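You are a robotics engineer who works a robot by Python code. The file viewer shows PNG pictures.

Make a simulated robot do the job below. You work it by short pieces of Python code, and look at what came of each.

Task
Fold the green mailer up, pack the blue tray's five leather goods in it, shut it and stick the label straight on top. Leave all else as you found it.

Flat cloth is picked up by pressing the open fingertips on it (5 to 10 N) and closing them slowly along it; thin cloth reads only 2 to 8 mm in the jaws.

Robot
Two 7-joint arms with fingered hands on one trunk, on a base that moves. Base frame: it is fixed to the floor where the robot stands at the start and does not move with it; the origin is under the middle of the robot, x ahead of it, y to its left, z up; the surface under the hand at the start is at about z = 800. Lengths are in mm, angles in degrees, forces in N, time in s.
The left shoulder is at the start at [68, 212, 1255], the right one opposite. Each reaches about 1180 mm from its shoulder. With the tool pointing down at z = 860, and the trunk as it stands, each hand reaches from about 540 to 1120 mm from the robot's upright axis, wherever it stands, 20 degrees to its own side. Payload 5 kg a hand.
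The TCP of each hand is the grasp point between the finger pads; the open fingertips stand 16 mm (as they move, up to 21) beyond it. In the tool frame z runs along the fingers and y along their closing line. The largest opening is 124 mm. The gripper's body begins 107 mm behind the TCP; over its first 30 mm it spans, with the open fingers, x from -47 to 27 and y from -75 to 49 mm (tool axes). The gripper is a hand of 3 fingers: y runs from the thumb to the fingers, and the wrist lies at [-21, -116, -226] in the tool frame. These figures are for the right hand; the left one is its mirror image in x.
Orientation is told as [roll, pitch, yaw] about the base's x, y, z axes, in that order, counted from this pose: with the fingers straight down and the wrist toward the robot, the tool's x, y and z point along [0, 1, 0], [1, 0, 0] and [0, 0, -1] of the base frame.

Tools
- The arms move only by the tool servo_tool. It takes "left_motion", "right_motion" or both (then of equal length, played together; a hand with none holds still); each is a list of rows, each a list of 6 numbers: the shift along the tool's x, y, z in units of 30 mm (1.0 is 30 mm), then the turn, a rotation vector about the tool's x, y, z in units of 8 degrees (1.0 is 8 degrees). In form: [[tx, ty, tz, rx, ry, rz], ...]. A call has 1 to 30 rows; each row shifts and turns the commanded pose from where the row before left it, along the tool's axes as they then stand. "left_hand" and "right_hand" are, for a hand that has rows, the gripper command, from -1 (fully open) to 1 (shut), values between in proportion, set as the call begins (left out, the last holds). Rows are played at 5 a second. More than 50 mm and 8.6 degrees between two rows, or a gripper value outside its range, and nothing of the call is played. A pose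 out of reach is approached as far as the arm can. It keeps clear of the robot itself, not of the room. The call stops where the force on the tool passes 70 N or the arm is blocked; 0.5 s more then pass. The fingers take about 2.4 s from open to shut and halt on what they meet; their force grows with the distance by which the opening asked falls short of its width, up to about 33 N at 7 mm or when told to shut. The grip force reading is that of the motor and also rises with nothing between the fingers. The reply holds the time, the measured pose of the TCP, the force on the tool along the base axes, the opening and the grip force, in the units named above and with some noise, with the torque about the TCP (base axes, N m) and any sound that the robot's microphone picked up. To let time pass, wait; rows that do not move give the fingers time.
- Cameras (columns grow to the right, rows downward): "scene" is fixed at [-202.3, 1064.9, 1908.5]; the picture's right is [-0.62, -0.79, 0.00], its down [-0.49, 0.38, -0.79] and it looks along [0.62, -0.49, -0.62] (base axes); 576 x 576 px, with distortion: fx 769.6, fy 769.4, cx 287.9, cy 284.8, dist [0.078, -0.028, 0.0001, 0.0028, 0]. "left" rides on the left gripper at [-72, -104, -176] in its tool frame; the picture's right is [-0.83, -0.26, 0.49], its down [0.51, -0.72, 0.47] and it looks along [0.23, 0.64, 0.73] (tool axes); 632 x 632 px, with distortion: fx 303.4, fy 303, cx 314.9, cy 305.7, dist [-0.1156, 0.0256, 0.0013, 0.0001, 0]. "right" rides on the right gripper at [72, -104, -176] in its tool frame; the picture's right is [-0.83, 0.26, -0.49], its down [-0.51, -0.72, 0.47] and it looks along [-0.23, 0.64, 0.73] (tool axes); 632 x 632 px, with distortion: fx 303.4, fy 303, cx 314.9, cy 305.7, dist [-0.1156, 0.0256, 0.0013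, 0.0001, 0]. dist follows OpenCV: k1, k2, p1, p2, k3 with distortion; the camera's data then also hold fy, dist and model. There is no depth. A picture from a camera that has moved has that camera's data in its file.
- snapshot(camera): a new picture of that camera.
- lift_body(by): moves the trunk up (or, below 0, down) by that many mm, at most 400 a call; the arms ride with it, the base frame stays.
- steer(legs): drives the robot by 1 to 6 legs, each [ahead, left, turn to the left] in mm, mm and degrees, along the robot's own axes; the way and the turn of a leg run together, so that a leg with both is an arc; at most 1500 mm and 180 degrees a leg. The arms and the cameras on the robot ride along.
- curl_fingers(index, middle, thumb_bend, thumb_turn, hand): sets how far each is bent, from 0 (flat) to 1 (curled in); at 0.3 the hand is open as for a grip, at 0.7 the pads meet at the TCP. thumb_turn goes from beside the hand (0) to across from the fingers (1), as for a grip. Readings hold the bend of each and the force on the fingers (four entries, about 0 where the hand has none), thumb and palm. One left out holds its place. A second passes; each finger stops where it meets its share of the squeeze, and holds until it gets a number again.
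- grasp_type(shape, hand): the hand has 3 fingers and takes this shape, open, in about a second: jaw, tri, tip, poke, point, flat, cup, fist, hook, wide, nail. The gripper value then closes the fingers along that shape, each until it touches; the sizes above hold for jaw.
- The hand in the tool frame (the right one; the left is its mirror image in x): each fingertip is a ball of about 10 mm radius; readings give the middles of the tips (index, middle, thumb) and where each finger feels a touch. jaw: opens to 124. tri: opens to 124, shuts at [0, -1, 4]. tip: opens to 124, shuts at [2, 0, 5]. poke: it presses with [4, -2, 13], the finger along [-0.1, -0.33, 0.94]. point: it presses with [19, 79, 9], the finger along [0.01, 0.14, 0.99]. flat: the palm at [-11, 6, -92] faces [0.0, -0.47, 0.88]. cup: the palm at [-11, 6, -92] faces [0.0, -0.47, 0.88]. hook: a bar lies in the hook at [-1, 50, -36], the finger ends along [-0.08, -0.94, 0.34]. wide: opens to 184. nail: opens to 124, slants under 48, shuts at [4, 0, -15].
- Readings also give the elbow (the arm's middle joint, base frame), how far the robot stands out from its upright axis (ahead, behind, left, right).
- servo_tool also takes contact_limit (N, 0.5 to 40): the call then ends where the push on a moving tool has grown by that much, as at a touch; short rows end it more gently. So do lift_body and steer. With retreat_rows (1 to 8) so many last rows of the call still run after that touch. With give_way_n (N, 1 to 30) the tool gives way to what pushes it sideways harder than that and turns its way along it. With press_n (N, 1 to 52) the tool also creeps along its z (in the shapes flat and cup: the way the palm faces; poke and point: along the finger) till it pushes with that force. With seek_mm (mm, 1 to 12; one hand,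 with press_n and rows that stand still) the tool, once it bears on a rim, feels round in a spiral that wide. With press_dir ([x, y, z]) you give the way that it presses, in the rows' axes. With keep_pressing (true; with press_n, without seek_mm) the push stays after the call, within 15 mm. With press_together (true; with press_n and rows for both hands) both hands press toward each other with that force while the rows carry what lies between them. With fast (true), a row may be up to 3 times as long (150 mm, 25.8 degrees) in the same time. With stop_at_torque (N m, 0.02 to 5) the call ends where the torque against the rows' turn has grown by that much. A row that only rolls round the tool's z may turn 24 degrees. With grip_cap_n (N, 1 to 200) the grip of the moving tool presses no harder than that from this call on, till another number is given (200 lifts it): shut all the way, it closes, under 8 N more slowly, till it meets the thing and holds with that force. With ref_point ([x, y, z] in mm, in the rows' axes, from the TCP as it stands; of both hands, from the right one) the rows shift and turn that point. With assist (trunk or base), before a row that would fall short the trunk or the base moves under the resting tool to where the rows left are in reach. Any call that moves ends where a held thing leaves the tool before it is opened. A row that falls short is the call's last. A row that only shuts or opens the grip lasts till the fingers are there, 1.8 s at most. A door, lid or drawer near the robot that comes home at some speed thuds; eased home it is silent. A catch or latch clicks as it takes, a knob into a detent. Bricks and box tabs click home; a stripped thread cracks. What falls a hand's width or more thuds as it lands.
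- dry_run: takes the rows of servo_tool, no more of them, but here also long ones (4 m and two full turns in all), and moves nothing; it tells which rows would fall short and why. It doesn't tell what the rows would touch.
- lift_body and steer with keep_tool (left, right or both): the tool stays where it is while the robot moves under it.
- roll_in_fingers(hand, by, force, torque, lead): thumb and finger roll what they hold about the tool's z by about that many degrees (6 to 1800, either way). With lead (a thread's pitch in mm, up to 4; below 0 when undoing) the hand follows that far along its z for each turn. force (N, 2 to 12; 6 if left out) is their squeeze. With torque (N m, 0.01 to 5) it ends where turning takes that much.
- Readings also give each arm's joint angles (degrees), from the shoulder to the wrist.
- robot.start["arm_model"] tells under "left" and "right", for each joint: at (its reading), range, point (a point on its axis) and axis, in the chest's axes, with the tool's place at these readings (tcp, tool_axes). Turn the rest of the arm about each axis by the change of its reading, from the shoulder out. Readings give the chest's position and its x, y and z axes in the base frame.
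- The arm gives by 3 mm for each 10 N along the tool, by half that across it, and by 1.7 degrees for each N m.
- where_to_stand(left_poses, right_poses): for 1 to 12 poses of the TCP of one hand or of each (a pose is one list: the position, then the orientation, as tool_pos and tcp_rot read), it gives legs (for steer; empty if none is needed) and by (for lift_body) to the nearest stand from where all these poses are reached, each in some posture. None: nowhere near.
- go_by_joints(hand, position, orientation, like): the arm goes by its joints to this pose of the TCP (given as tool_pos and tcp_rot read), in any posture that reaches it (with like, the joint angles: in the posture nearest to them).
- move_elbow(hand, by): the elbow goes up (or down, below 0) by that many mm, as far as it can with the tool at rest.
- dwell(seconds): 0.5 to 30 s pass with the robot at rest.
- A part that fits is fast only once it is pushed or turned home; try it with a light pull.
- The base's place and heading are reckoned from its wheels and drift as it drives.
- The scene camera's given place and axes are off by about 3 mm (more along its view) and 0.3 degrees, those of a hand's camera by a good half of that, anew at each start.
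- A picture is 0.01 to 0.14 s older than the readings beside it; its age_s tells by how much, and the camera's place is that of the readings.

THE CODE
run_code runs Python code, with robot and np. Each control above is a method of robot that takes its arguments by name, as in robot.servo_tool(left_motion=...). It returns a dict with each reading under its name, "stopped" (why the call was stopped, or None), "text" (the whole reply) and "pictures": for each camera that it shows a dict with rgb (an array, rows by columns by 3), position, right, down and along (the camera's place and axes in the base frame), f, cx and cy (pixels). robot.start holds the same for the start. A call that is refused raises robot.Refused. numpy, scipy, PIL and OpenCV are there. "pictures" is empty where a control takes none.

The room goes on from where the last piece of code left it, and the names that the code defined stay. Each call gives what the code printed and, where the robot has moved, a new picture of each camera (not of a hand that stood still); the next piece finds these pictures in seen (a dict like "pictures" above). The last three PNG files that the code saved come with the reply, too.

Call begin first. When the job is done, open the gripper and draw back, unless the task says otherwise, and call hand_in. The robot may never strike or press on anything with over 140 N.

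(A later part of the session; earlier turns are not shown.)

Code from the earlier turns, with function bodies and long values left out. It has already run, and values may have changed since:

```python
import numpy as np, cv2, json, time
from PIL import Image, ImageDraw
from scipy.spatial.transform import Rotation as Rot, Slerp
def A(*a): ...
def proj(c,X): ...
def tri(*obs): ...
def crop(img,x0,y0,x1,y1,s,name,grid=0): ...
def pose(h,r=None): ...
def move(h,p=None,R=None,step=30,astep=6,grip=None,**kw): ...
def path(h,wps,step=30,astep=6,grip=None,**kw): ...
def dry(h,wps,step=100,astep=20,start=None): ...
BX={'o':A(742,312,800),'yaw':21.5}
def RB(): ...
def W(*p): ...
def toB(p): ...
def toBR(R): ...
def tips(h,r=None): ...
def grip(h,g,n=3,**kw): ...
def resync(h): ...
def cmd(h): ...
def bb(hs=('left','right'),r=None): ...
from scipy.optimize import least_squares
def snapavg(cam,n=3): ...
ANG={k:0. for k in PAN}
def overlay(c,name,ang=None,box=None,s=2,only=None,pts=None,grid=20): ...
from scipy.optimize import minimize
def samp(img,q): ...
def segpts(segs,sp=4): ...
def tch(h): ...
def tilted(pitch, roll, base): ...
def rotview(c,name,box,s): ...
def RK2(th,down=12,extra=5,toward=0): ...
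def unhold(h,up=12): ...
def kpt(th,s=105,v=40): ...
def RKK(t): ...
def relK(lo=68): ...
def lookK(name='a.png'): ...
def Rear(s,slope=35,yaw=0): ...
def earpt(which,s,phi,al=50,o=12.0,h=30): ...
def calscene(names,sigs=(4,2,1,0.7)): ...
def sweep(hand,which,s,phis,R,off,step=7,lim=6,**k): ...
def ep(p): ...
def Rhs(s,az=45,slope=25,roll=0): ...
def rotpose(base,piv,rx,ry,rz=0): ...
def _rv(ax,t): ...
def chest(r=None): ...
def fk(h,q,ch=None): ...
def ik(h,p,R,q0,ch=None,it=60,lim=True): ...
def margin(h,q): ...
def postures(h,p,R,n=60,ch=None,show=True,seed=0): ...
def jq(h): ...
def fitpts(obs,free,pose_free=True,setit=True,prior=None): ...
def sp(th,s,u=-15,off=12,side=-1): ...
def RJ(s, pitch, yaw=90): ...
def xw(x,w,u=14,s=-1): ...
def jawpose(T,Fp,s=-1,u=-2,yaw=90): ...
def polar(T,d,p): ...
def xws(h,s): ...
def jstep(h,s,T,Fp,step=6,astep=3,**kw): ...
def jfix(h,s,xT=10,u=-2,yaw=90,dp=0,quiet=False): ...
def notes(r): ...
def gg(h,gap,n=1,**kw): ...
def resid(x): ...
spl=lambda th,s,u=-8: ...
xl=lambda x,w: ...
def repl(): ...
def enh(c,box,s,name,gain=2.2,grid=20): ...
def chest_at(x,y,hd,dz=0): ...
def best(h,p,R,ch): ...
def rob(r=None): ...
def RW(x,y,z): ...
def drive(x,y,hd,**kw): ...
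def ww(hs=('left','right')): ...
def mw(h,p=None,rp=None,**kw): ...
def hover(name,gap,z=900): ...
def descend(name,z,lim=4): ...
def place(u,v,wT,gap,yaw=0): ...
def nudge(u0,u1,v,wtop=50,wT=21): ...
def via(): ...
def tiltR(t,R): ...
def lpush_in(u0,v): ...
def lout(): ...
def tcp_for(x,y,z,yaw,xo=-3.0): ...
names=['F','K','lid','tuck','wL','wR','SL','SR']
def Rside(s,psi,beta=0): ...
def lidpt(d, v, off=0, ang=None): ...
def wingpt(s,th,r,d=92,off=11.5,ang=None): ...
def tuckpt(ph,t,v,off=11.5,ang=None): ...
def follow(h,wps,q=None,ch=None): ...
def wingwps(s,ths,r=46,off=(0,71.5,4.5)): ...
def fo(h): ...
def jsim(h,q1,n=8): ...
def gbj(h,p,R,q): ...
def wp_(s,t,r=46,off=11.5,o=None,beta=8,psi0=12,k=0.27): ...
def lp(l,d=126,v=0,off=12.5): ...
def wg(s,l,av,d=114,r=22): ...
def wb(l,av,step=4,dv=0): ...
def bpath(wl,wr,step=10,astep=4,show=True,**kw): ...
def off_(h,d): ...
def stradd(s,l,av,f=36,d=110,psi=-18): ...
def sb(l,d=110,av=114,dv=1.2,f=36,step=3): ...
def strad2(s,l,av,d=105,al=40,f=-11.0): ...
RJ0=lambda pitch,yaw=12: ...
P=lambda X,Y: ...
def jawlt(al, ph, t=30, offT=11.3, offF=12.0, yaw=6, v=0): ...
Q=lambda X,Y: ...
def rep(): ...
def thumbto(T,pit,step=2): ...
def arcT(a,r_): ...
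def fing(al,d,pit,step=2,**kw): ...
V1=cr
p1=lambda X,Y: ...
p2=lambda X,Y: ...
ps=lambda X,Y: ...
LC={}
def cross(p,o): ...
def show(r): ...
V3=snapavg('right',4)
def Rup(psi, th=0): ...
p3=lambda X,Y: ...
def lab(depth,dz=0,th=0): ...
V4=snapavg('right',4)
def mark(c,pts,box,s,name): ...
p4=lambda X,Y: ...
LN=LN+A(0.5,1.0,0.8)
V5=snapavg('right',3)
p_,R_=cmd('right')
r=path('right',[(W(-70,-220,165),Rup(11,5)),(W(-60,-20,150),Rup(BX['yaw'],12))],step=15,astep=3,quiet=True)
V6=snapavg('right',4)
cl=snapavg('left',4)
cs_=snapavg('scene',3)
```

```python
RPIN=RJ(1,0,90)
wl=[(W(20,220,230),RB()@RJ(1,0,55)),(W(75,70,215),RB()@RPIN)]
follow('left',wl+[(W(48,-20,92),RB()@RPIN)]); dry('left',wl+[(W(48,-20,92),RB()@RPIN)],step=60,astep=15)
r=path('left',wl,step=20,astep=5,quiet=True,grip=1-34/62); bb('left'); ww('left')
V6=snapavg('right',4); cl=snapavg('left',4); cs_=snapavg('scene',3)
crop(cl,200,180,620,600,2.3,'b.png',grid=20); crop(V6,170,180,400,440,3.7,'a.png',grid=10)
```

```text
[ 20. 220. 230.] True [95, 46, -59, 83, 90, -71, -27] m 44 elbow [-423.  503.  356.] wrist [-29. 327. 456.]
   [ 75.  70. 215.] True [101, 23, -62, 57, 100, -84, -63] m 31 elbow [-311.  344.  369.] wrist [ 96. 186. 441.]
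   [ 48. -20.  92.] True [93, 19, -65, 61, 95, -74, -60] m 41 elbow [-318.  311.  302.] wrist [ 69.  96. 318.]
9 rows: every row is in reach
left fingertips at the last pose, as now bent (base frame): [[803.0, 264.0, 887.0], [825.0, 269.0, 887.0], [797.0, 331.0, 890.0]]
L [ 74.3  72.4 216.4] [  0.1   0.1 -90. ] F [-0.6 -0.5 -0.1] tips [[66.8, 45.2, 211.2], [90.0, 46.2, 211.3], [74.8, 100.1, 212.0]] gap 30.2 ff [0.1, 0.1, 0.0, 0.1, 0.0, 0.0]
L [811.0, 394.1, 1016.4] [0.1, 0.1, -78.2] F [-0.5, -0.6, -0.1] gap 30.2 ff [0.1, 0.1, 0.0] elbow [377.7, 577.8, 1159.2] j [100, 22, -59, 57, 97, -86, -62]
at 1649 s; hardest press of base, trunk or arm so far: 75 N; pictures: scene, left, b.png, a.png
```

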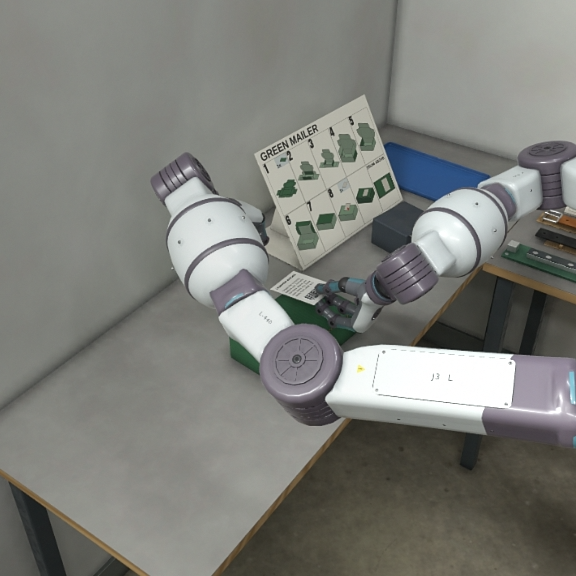

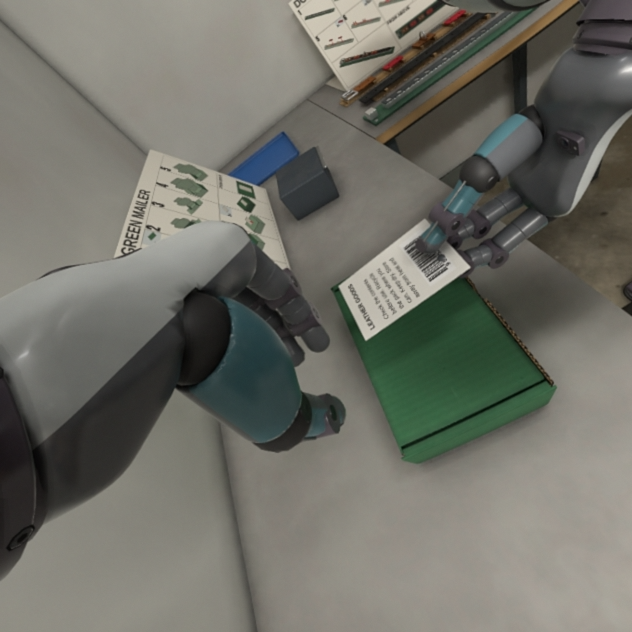

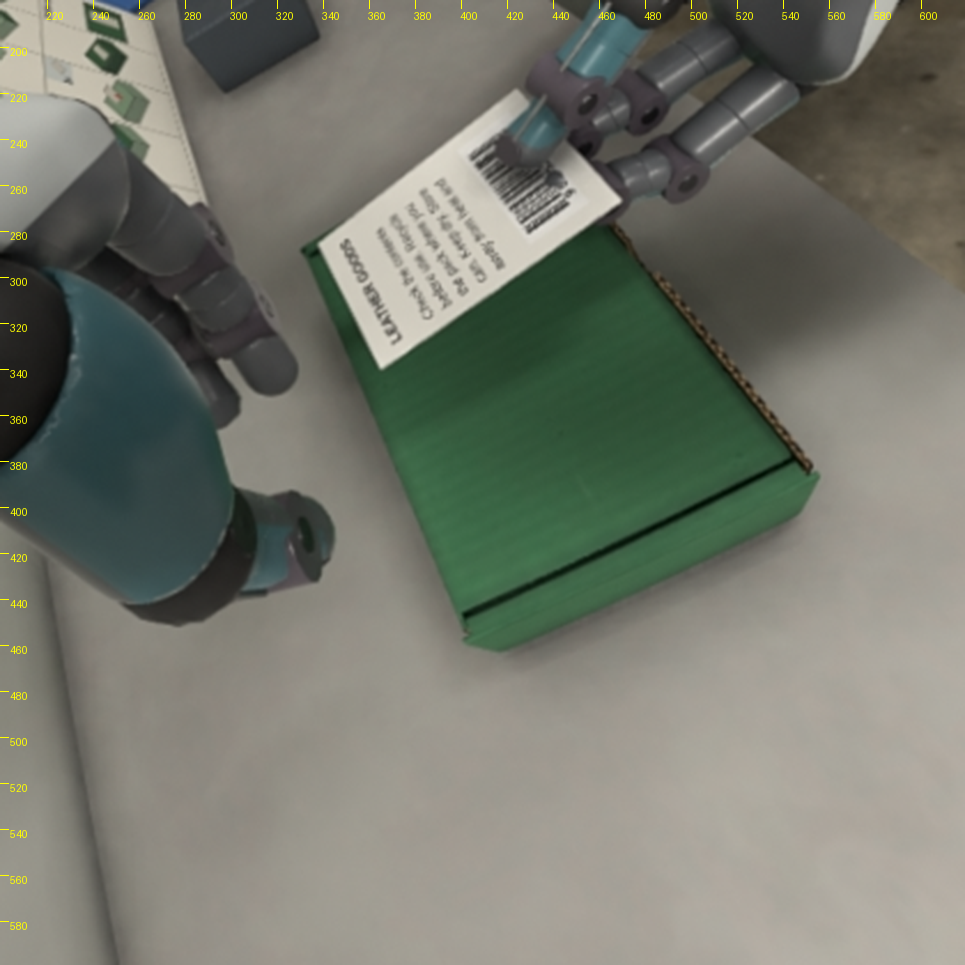

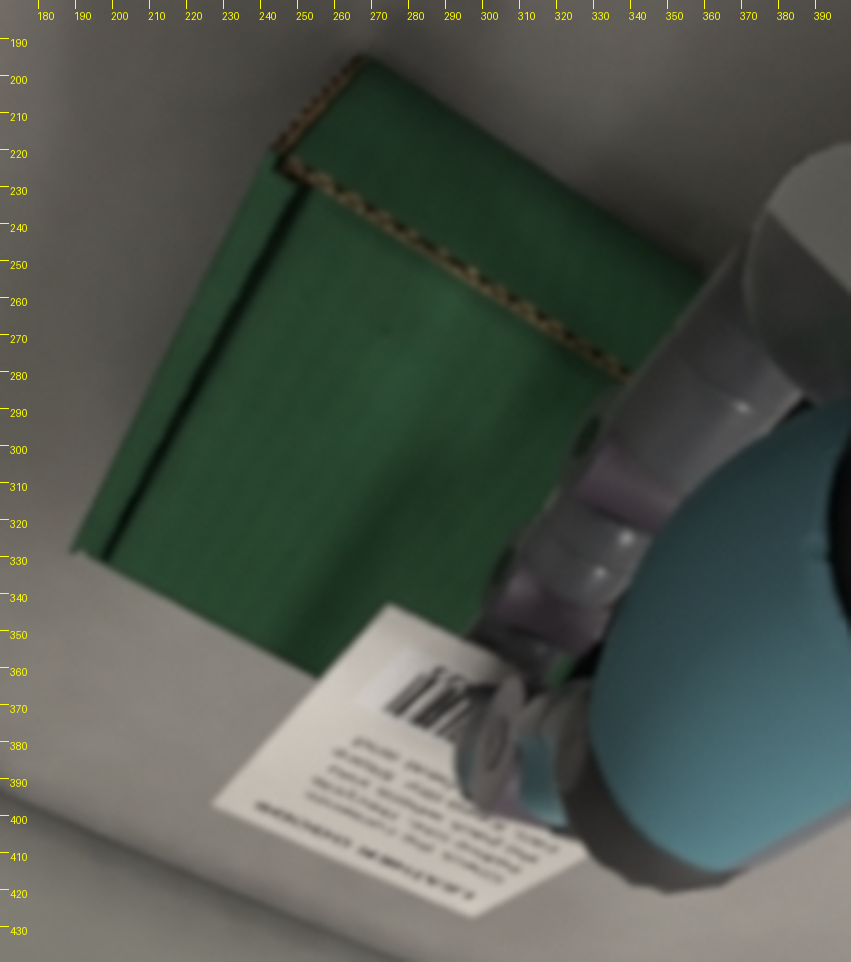

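```python
Q=lambda X,Y:(200+X/2.3-.5,180+Y/2.3-.5); P=lambda X,Y:(170+X/3.7-.5,180+Y/3.7-.5)
ANG.update(K=90,lid=91,tuck=88,wL=88,wR=88,F=89.5)
obsL=[(cl,'SL',76,189,Q(463,641)),(cl,'SL',-76,189,Q(819,476)),(cl,'SL',76,118.3,Q(500,652)),(cl,'SL',-76,118.3,Q(800,517)),(cl,'SR',76,-189,Q(301,247))]
obsR=[(V6,'SR',76,-189,P(70,553)),(V6,'SR',-76,-189,P(272,150)),(V6,'SR',-76,-118.3,P(358,54))]
fitpts(obsL,[],setit=False); fitpts(obsR,[],setit=False); fitpts(obsL+obsR,[]); print(BX)
src='''
LW,LL=76.5,114.5
LCO=dict(FL=A(LL/2,LW/2,0),FR=A(LL/2,-LW/2,0),NR=A(-LL/2,-LW/2,0),NL=A(-LL/2,LW/2,0))
def labpts(x): 
    Rl=Rot.from_euler('xyz',x[3:],degrees=True).as_matrix(); return {k:x[:3]+Rl@v for k,v in LCO.items()}
def fitlab(obs,x0):
    f=lambda x:np.concatenate([proj(c,W(labpts(x)[k]))-A(uv) for c,k,uv in obs]+[0.002*(x-x0)])
    s=least_squares(f,A(x0)); print('label',s.x.round(1),'res',s.fun[:2*len(obs)].round(1)); return s.x
def labedge(cs,x0,free=range(6)):
    free=list(free); ks=['FL','FR','NR','NL']
    for c in cs: c.setdefault('_g',cv2.GaussianBlur(c['rgb'].astype(np.float32).min(-1),(0,0),0.7)[...,None].repeat(2,-1))
    def f(z):
        x=A(x0).copy(); x[free]=z; L=labpts(x); X,D=segpts([(L[ks[i]],L[ks[(i+1)%4]]) for i in range(4)],2); t=0
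        for c in cs:
            uv=proj(c,BX['o']+X@RB().T); tt=proj(c,BX['o']+(X+D)@RB().T)-uv; tt/=np.linalg.norm(tt,axis=1,keepdims=True); nn=np.stack([-tt[:,1],tt[:,0]],-1)
            t+=np.clip((samp(c['_g'],uv+nn)-samp(c['_g'],uv-nn))[:,0],0,None).sum()
        return -t
    z=A(x0)[free]; r=minimize(f,z,method='Nelder-Mead',options=dict(initial_simplex=np.vstack([z,z+np.eye(len(z))]),xatol=0.02,fatol=0.5,maxfev=1500))
    x=A(x0).copy(); x[free]=r.x; print('label(edge)',x.round(2),round(-r.fun)); return x
'''
open('h22.py','w').write(src); exec(src)
oL=[(cl,'FL',Q(381,371)),(cl,'FR',Q(316,245)),(cl,'NR',Q(517,88)),(cl,'NL',Q(624,200))]
oR=[(V6,'NR',P(389,603)),(V6,'FR',P(211,804)),(V6,'FL',P(473,918))]
x0=A(-10,-20,145,0,8,0)
xl=fitlab(oL,x0); xa=fitlab(oL+oR,x0); xe=labedge([cl,V6],xa)
pR,RR_=pose('right'); bb('right')
for k,v in labpts(xa).items(): print(k,v.round(1),((W(v)-pR)@RR_).round(1))
overlay(cl,'b.png',box=(300,190,580,480),s=3.2,only=['F','lid','SR','SL'],pts=list(labpts(xa).values()))
```

```text
shift [-4.5  1.5 -0.9] {} res [ 0.9 -0.5 -1.1  0.8  1.3 -0.7 -1.3  0.1  1.6  1.3]
shift [-4.5  1.4 -0.2] {} res [ 0.5 -0.9 -0.6  0.8  0.4 -0.4]
shift [-4.   1.4 -0.6] {} res [ 1.1 -0.3 -1.4  0.3  1.4 -0.5 -1.6 -0.3  1.   1.8  0.1 -1.3  0.   0.9
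  0.9 -0.4]
{'o': array([748.87902751, 308.52526498, 800.        ]), 'yaw': np.float64(11.199392905241188)}
label [ -5.2 -16.3 149.9  -1.8   7.8   1.9] res [-0.1  0.   0.2 -0.1 -0.2  0.1  0.2  0. ]
label [ -5.7 -16.2 148.6  -1.1   8.3   1.6] res [ 0.6  0.2  1.6  0.4  0.8  0.7  0.6  0.4 -1.2  0.4 -0.9  0.2 -0.8  0.6]
label(edge) [ -5.2  -16.48 149.16  -1.84   9.04   1.17] 20260
R [-54.5 -21.5 152.9] [ -1.3  77.9 178.9] F [-0.5  0.1 -0.8] tips [[-50.7, -29.1, 146.8], [-51.2, -6.9, 145.3], [-47.9, -21.2, 164.1]] gap 0.0 ff [4.4, 2.0, 0.1, 0.0, 6.4, 0.0]
FL [ 49.7  23.6 139.6] [-44.7  -8.7 104.9]
FR [ 52.1 -52.9 141.1] [ 31.7 -10.9 106.6]
NR [-61.2 -56.1 157.7] [34.5 -3.4 -7.6]
NL [-63.5  20.4 156.2] [-42.   -1.1  -9.3]
at 1649 s; hardest press of base, trunk or arm so far: 75 N; pictures: b.png
```

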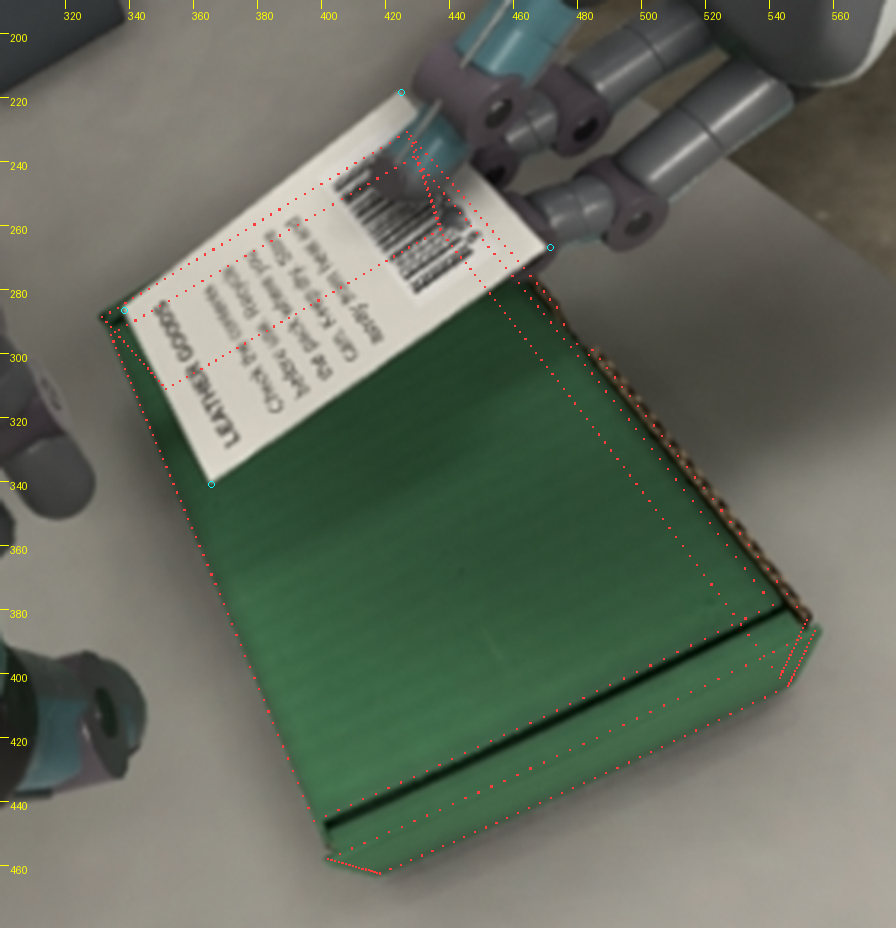

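```python
import os,glob
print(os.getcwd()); fs=sorted(glob.glob('h*.py'),key=lambda s:int(''.join(c for c in s if c.isdigit()) or 0)); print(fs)
import re
want=['W','toB','RB','WR','toBR','pose','cmd','resync','upd','move','path','mv','mw','rel','play','playb','dry','touch','grip','gg','tips','bb','tch','tiltR','labpts','fitlab','labedge','overlay','snapavg','proj','bview','crop','follow','jsim','gbj']
src={}
for f in fs:
    t=open(f).read()
    for m in re.finditer(r'^def (\w+)\(.*?(?=^\S|\Z)',t.replace('\ndef ','\n\0def ').replace('\0',''),flags=re.S|re.M):
        pass
    lines=t.split('\n'); cur=None
    for l in lines:
        m=re.match(r'def (\w+)\(',l)
        if m: cur=m.group(1); src[cur]=l+'\n'
        elif l.startswith((' ','\t')) and cur: src[cur]+=l+'\n'
        elif l.strip(): cur=None
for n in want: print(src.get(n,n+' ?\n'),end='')
```

```text
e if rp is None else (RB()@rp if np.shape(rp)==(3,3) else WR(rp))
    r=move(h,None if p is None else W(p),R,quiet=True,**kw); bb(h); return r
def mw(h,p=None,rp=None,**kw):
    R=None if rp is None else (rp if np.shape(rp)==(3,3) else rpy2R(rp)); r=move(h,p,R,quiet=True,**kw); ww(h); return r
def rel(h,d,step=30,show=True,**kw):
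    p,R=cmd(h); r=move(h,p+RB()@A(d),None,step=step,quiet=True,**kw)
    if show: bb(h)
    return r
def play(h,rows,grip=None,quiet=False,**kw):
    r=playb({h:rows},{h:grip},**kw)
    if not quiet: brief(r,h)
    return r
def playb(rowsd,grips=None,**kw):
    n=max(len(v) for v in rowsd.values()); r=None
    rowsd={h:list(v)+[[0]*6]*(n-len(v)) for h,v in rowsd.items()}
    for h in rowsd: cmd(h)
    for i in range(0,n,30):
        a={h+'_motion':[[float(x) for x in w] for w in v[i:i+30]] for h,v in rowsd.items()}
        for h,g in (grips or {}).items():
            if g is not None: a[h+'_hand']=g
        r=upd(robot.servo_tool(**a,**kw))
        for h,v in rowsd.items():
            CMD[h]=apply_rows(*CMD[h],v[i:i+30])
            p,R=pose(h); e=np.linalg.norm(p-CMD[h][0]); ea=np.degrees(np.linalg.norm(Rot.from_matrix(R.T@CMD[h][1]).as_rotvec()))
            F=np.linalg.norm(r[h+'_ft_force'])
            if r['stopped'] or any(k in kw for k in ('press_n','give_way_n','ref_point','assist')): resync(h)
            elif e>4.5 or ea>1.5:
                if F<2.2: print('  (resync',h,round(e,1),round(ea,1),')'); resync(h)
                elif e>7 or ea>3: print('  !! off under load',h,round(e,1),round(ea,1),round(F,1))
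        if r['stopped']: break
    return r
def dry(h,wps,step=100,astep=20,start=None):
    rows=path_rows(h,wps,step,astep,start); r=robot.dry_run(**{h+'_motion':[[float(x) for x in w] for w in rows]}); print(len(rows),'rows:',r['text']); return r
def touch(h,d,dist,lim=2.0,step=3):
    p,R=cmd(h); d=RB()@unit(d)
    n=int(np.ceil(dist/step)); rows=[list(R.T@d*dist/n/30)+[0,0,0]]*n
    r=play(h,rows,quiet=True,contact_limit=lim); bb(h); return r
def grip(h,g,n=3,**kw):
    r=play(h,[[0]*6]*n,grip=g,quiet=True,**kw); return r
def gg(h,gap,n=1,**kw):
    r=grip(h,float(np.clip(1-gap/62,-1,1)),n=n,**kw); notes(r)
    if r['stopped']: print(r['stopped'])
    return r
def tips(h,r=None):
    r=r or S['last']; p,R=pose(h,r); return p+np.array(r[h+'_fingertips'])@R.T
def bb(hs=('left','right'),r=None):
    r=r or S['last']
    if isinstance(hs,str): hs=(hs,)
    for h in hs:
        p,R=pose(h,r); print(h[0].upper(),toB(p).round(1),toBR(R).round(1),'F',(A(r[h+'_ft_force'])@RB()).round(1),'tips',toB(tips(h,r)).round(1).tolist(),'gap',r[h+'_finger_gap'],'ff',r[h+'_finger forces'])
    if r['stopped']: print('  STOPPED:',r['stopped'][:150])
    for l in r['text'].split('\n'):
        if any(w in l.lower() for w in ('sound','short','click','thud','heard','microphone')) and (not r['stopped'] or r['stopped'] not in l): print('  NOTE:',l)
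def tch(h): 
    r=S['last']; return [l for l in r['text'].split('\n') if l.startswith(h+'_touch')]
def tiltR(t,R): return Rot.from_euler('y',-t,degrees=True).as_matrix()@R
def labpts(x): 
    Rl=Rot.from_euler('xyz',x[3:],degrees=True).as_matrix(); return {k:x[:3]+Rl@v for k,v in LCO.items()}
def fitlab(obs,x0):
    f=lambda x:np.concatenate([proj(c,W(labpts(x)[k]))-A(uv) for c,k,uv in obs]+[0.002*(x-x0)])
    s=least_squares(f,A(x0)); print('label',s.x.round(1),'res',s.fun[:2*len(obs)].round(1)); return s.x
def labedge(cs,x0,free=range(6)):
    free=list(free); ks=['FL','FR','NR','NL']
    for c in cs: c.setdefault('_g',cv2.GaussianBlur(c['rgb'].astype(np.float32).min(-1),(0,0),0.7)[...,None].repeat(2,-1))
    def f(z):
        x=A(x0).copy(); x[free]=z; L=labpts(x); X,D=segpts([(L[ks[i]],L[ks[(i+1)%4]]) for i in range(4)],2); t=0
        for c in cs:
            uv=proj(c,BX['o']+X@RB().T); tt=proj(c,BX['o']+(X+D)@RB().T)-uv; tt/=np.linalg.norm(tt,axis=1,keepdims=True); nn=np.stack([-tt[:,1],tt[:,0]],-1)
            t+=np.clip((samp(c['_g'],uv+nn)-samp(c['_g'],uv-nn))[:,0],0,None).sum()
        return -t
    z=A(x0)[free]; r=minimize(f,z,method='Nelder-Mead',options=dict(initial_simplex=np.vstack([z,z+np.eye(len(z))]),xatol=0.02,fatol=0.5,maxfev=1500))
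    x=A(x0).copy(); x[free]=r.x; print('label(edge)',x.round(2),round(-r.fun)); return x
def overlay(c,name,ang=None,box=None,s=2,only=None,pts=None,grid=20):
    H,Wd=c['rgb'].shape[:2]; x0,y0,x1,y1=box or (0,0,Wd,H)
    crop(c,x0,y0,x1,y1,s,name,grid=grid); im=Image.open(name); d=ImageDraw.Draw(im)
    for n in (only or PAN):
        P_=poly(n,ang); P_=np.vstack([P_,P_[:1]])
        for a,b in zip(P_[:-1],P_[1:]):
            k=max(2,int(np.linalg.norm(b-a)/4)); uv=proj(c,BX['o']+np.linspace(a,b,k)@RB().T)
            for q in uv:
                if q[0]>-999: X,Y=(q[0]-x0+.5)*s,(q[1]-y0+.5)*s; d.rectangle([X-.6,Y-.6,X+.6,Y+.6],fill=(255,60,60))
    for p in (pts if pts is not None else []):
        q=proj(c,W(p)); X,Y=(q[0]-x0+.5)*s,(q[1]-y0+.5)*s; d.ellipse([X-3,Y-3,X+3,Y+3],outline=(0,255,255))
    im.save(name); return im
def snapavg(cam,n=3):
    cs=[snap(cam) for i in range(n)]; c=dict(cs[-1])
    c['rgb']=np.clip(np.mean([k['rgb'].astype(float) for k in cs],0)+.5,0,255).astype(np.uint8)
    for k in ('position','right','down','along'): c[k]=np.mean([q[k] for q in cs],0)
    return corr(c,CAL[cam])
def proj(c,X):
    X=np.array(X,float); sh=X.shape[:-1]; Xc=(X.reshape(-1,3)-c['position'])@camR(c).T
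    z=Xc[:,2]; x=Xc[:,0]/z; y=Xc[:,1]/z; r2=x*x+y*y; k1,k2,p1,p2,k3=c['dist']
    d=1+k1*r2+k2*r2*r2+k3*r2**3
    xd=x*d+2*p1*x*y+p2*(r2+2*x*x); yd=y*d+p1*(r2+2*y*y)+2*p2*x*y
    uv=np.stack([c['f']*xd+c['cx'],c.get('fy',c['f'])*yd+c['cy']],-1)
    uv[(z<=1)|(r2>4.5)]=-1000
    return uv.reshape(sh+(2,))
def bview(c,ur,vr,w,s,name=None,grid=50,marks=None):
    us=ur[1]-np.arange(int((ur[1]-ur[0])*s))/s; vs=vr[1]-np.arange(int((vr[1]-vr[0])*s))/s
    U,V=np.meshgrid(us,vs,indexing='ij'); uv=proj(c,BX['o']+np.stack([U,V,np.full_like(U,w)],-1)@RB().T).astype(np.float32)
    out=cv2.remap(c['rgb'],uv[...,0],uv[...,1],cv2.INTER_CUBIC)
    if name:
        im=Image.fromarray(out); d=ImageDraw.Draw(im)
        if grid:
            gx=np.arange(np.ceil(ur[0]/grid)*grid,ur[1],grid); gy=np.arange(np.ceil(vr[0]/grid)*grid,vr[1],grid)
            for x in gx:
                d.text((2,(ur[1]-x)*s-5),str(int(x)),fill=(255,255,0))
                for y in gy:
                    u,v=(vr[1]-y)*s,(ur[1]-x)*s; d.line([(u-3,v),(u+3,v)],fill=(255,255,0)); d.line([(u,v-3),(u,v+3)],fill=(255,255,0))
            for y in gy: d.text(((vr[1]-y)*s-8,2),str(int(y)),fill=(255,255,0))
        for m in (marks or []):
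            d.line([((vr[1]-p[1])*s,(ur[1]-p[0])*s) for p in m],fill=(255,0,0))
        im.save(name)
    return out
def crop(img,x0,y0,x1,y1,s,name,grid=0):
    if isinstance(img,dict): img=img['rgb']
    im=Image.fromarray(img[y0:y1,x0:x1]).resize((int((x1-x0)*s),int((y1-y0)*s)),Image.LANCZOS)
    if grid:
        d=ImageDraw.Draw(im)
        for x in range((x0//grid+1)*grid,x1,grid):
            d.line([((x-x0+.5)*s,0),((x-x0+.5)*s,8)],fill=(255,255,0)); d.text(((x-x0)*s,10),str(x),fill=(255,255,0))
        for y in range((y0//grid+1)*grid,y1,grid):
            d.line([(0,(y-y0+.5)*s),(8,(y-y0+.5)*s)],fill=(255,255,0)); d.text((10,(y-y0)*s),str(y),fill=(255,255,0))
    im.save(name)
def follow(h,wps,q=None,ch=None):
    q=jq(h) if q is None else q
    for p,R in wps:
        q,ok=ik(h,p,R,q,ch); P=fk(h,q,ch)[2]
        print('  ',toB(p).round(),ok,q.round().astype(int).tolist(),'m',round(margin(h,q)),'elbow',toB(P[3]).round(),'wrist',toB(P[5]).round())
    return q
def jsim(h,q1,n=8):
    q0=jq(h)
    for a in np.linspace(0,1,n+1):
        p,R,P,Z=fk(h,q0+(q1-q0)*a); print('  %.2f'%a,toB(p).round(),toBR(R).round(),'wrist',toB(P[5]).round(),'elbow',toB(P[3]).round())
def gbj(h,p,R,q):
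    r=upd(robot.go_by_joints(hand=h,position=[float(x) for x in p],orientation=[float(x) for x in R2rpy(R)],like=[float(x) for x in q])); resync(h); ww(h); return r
at 1649 s; hardest press of base, trunk or arm so far: 75 N; pictures: none, as the robot has not moved
```

```python
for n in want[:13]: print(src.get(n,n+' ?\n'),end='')
bb()
cl=snapavg('left'); cr=snapavg('right'); cs=snapavg('scene')
Image.fromarray(cl['rgb']).save('a.png'); Image.fromarray(cr['rgb']).save('b.png'); Image.fromarray(cs['rgb']).save('c.png')
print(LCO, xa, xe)
```

```text
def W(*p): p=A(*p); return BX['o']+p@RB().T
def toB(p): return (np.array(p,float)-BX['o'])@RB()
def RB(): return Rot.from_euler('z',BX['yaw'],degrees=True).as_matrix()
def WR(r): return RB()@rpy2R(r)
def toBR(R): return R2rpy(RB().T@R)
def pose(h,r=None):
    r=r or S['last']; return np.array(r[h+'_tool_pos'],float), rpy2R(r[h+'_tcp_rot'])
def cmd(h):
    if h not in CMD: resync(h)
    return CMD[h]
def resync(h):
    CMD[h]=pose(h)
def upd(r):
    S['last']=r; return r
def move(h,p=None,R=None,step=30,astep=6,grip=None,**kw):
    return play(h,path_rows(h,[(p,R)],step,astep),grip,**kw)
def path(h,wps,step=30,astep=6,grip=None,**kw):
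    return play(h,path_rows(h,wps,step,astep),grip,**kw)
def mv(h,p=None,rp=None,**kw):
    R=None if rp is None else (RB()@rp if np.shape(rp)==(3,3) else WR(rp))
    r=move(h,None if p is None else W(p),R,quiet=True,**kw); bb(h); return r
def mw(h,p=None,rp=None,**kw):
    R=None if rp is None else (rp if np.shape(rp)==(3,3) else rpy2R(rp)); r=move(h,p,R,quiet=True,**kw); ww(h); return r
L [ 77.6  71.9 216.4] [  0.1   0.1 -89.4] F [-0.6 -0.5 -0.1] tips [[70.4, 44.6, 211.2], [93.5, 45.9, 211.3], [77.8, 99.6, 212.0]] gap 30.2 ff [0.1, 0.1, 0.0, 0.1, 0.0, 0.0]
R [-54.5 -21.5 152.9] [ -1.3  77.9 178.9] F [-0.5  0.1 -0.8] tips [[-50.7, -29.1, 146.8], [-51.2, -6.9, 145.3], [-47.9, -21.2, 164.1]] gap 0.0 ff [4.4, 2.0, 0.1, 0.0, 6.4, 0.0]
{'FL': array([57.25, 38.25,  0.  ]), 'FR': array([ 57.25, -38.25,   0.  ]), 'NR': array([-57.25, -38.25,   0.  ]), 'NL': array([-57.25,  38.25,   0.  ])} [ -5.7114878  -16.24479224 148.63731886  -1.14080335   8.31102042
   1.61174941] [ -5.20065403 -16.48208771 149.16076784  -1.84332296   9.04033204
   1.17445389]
at 1649 s; hardest press of base, trunk or arm so far: 75 N; pictures: a.png, b.png, c.png
```

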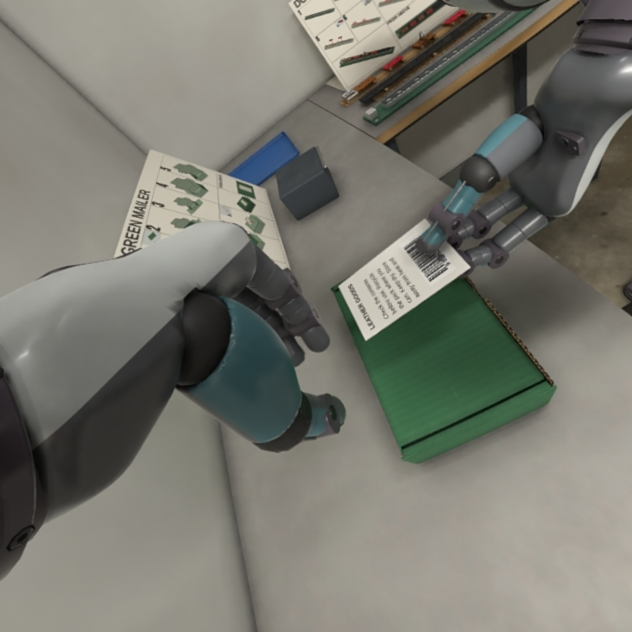

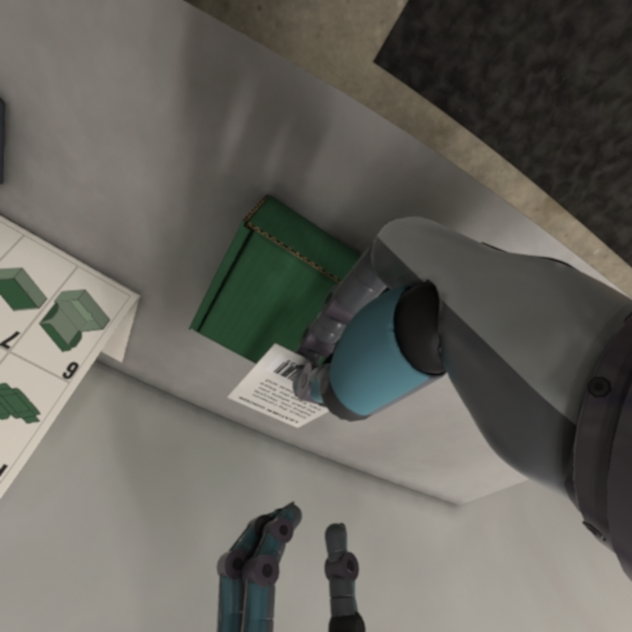

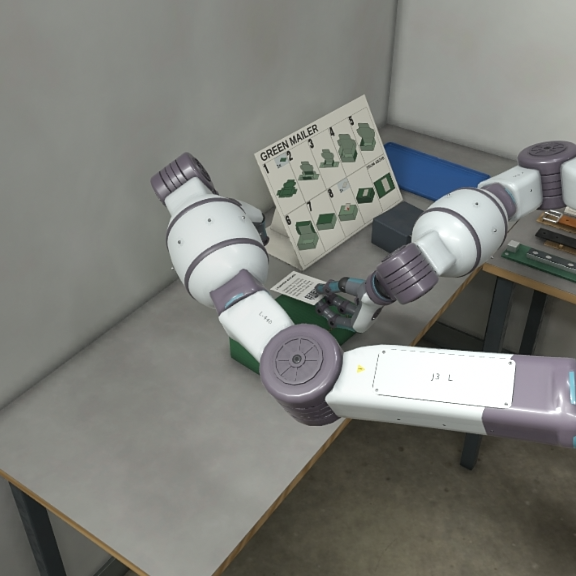

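```python
ims=[]
for k in ['c','c1','c2','c3','ref','ca','cb','cl_a','cs_','V1','VS','V2','V3','V4','V5','V6']:
    im=Image.fromarray(globals()[k]['rgb']).resize((300,300)); ImageDraw.Draw(im).text((3,3),k,fill=(255,0,0)); ims.append(np.array(im))
Image.fromarray(np.vstack([np.hstack(ims[i*4:i*4+4]) for i in range(4)])).save('a.png')
crop(cs,330,140,410,225,10,'b.png')
crop(cl,200,160,290,260,9,'c.png')
```

```text
at 1649 s; hardest press of base, trunk or arm so far: 75 N; pictures: a.png, b.png, c.png
```

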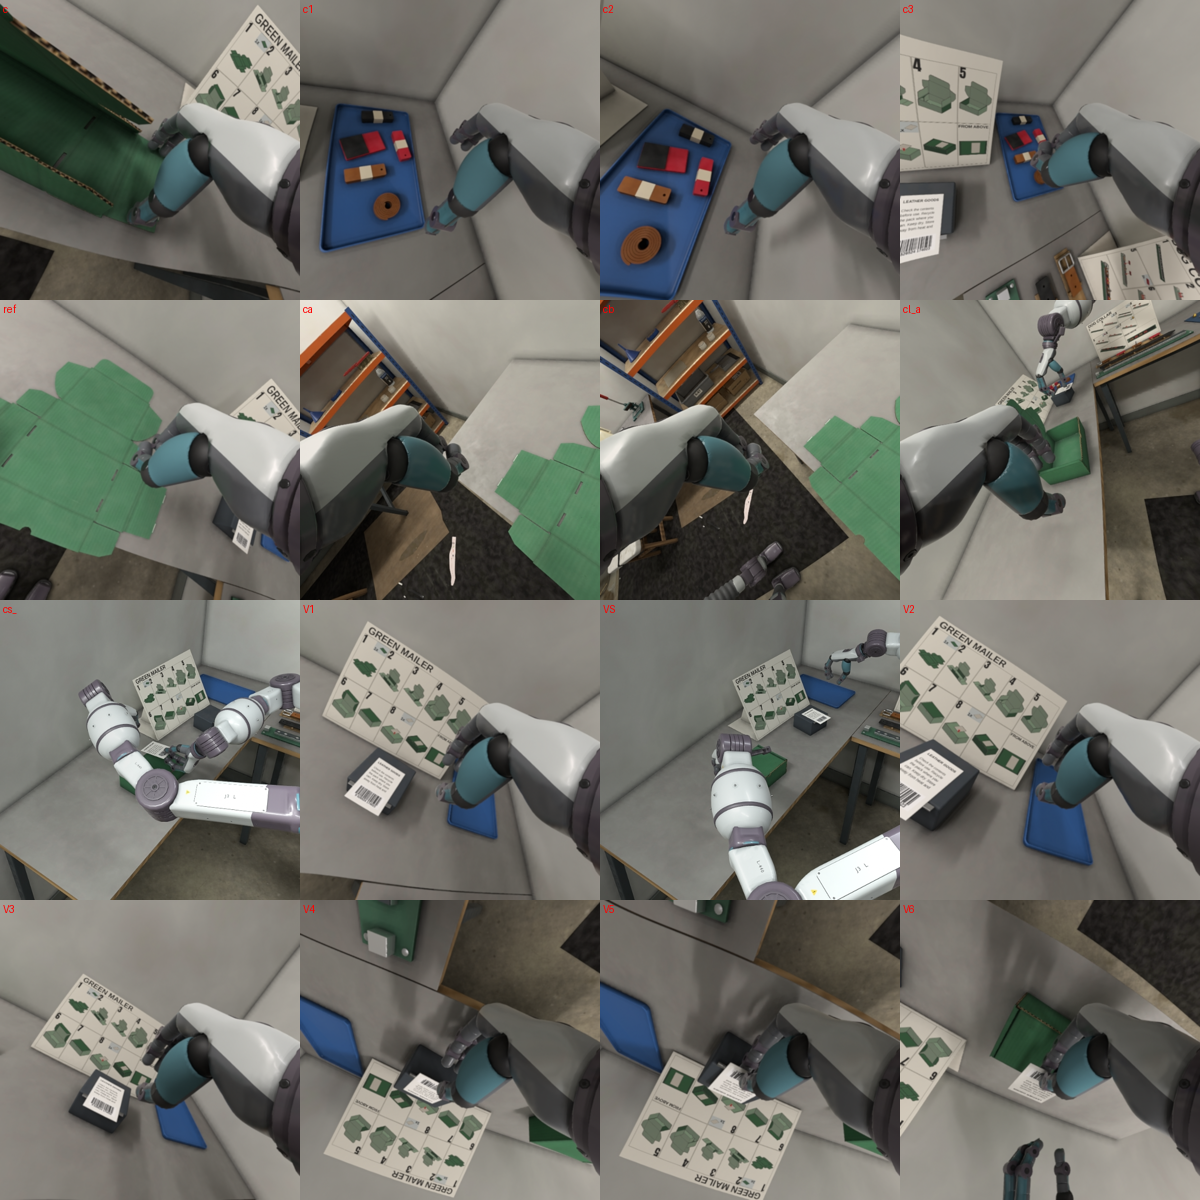

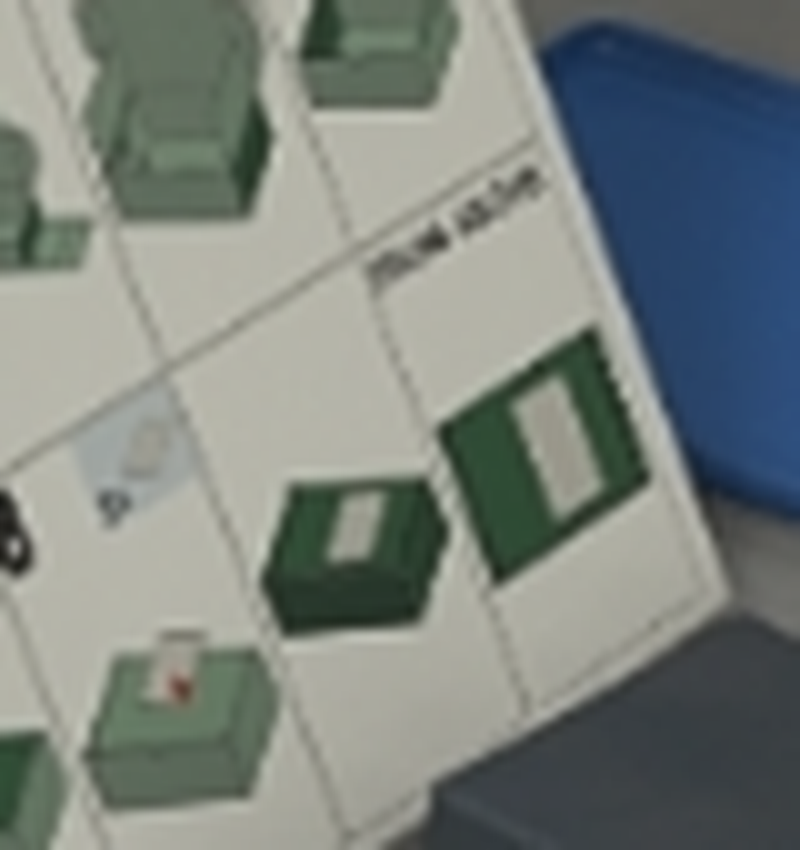

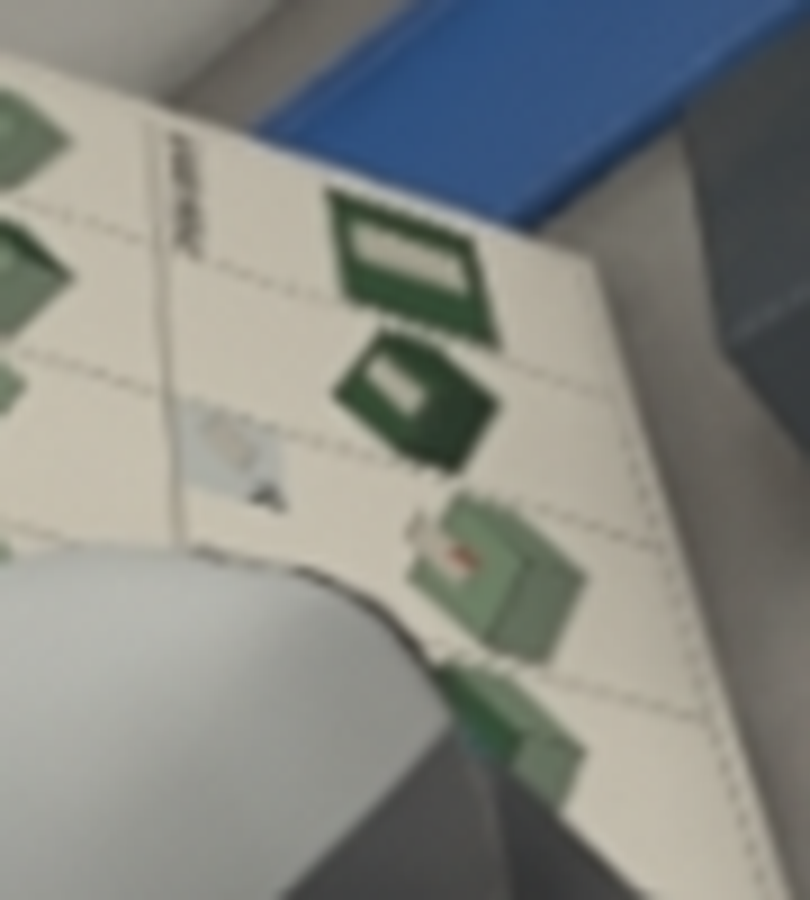

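```python
def lab_rel(x):
    p,Rh=pose('right'); Rl=RB()@Rot.from_euler('xyz',x[3:],degrees=True).as_matrix()
    return Rh.T@(W(x[:3])-p), Rh.T@Rl
def hand_for(x,rel_):
    Rl=RB()@Rot.from_euler('xyz',x[3:],degrees=True).as_matrix(); Rh=Rl@rel_[1].T
    return W(x[:3])-Rh@rel_[0], Rh
def lab_now(rel_):
    p,Rh=pose('right'); return np.r_[toB(p+Rh@rel_[0]),Rot.from_matrix(RB().T@Rh@rel_[1]).as_euler('xyz',degrees=True)]
def labgoal(pitch,wfar,ufar=57.2,v=-20,yaw=0,roll=0):
    t=np.radians(pitch); return A(ufar-57.25*np.cos(t),v,wfar+57.25*np.sin(t),roll,pitch,yaw)
LREL=lab_rel((xa+xe)/2)
g1=hand_for(labgoal(18,73.5+14),LREL); g2=hand_for(labgoal(18,73.5),LREL)
print(toB(g1[0]).round(1),toB(g2[0]).round(1),toBR(g1[1]).round(1))
follow('right',[g1,g2]); dry('right',[g1,g2],step=30,astep=6)
```

```text
[-45.1 -23.9 117. ] [-45.1 -23.9 103. ] [ -4.1  68.5 174.5]
   [-45. -24. 117.] True [96, 29, -87, 110, 41, -87, -93] m 28 elbow [-289. -439.  318.] wrist [-212.   -3.  308.]
   [-45. -24. 103.] True [95, 29, -87, 109, 39, -86, -92] m 29 elbow [-291. -438.  312.] wrist [-212.   -3.  294.]
3 rows: every row is in reach
right fingertips at the last pose, as now bent (base frame): [[715.0, 269.0, 899.0], [711.0, 292.0, 899.0], [719.0, 278.0, 915.0]]
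at 1649 s; hardest press of base, trunk or arm so far: 75 N; pictures: scene
```

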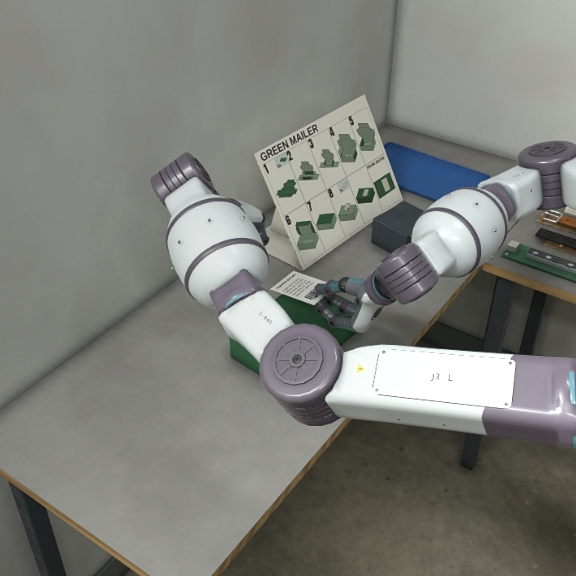

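```python
r=move('right',*g1,step=10,astep=2.5,quiet=True,contact_limit=3); bb('right')
robot.dwell(seconds=0.6); 
cl=snapavg('left'); cr=snapavg('right')
xn=lab_now(LREL); print(xn.round(1))
L=labpts(xn); print({k:proj(cl,W(v)).round(1) for k,v in L.items()},{k:proj(cr,W(v)).round(1) for k,v in L.items()})
print(names)
overlay(cl,'a.png',box=(320,200,570,480),s=4,only=names,pts=list(L.values()))
overlay(cr,'b.png',box=(150,180,400,460),s=4,only=names,pts=list(L.values()))
```

```text
(resync right 4.8 0.3 )
R [-43.1 -23.5 121.3] [ -4.3  68.3 174.1] F [-0.1  0.2 -0.3] tips [[-40.5, -31.0, 114.5], [-40.5, -8.8, 113.6], [-36.1, -23.9, 131.0]] gap 0.0 ff [5.0, 2.1, 0.1, 0.0, 7.2, 0.2]
[  4.8 -19.7 109.3   0.1  18.2  -0.2]
{'FL': array([371.8, 356.5]), 'FR': array([349.1, 305.3]), 'NR': array([420.8, 240.1]), 'NL': array([459.4, 288.9])} {'FL': array([295.6, 429.7]), 'FR': array([224.3, 398.6]), 'NR': array([272.2, 346.2]), 'NL': array([367.1, 393.3])}
['F', 'K', 'lid', 'tuck', 'wL', 'wR', 'SL', 'SR']
at 1652 s; hardest press of base, trunk or arm so far: 75 N; pictures: scene, right, a.png, b.png
```

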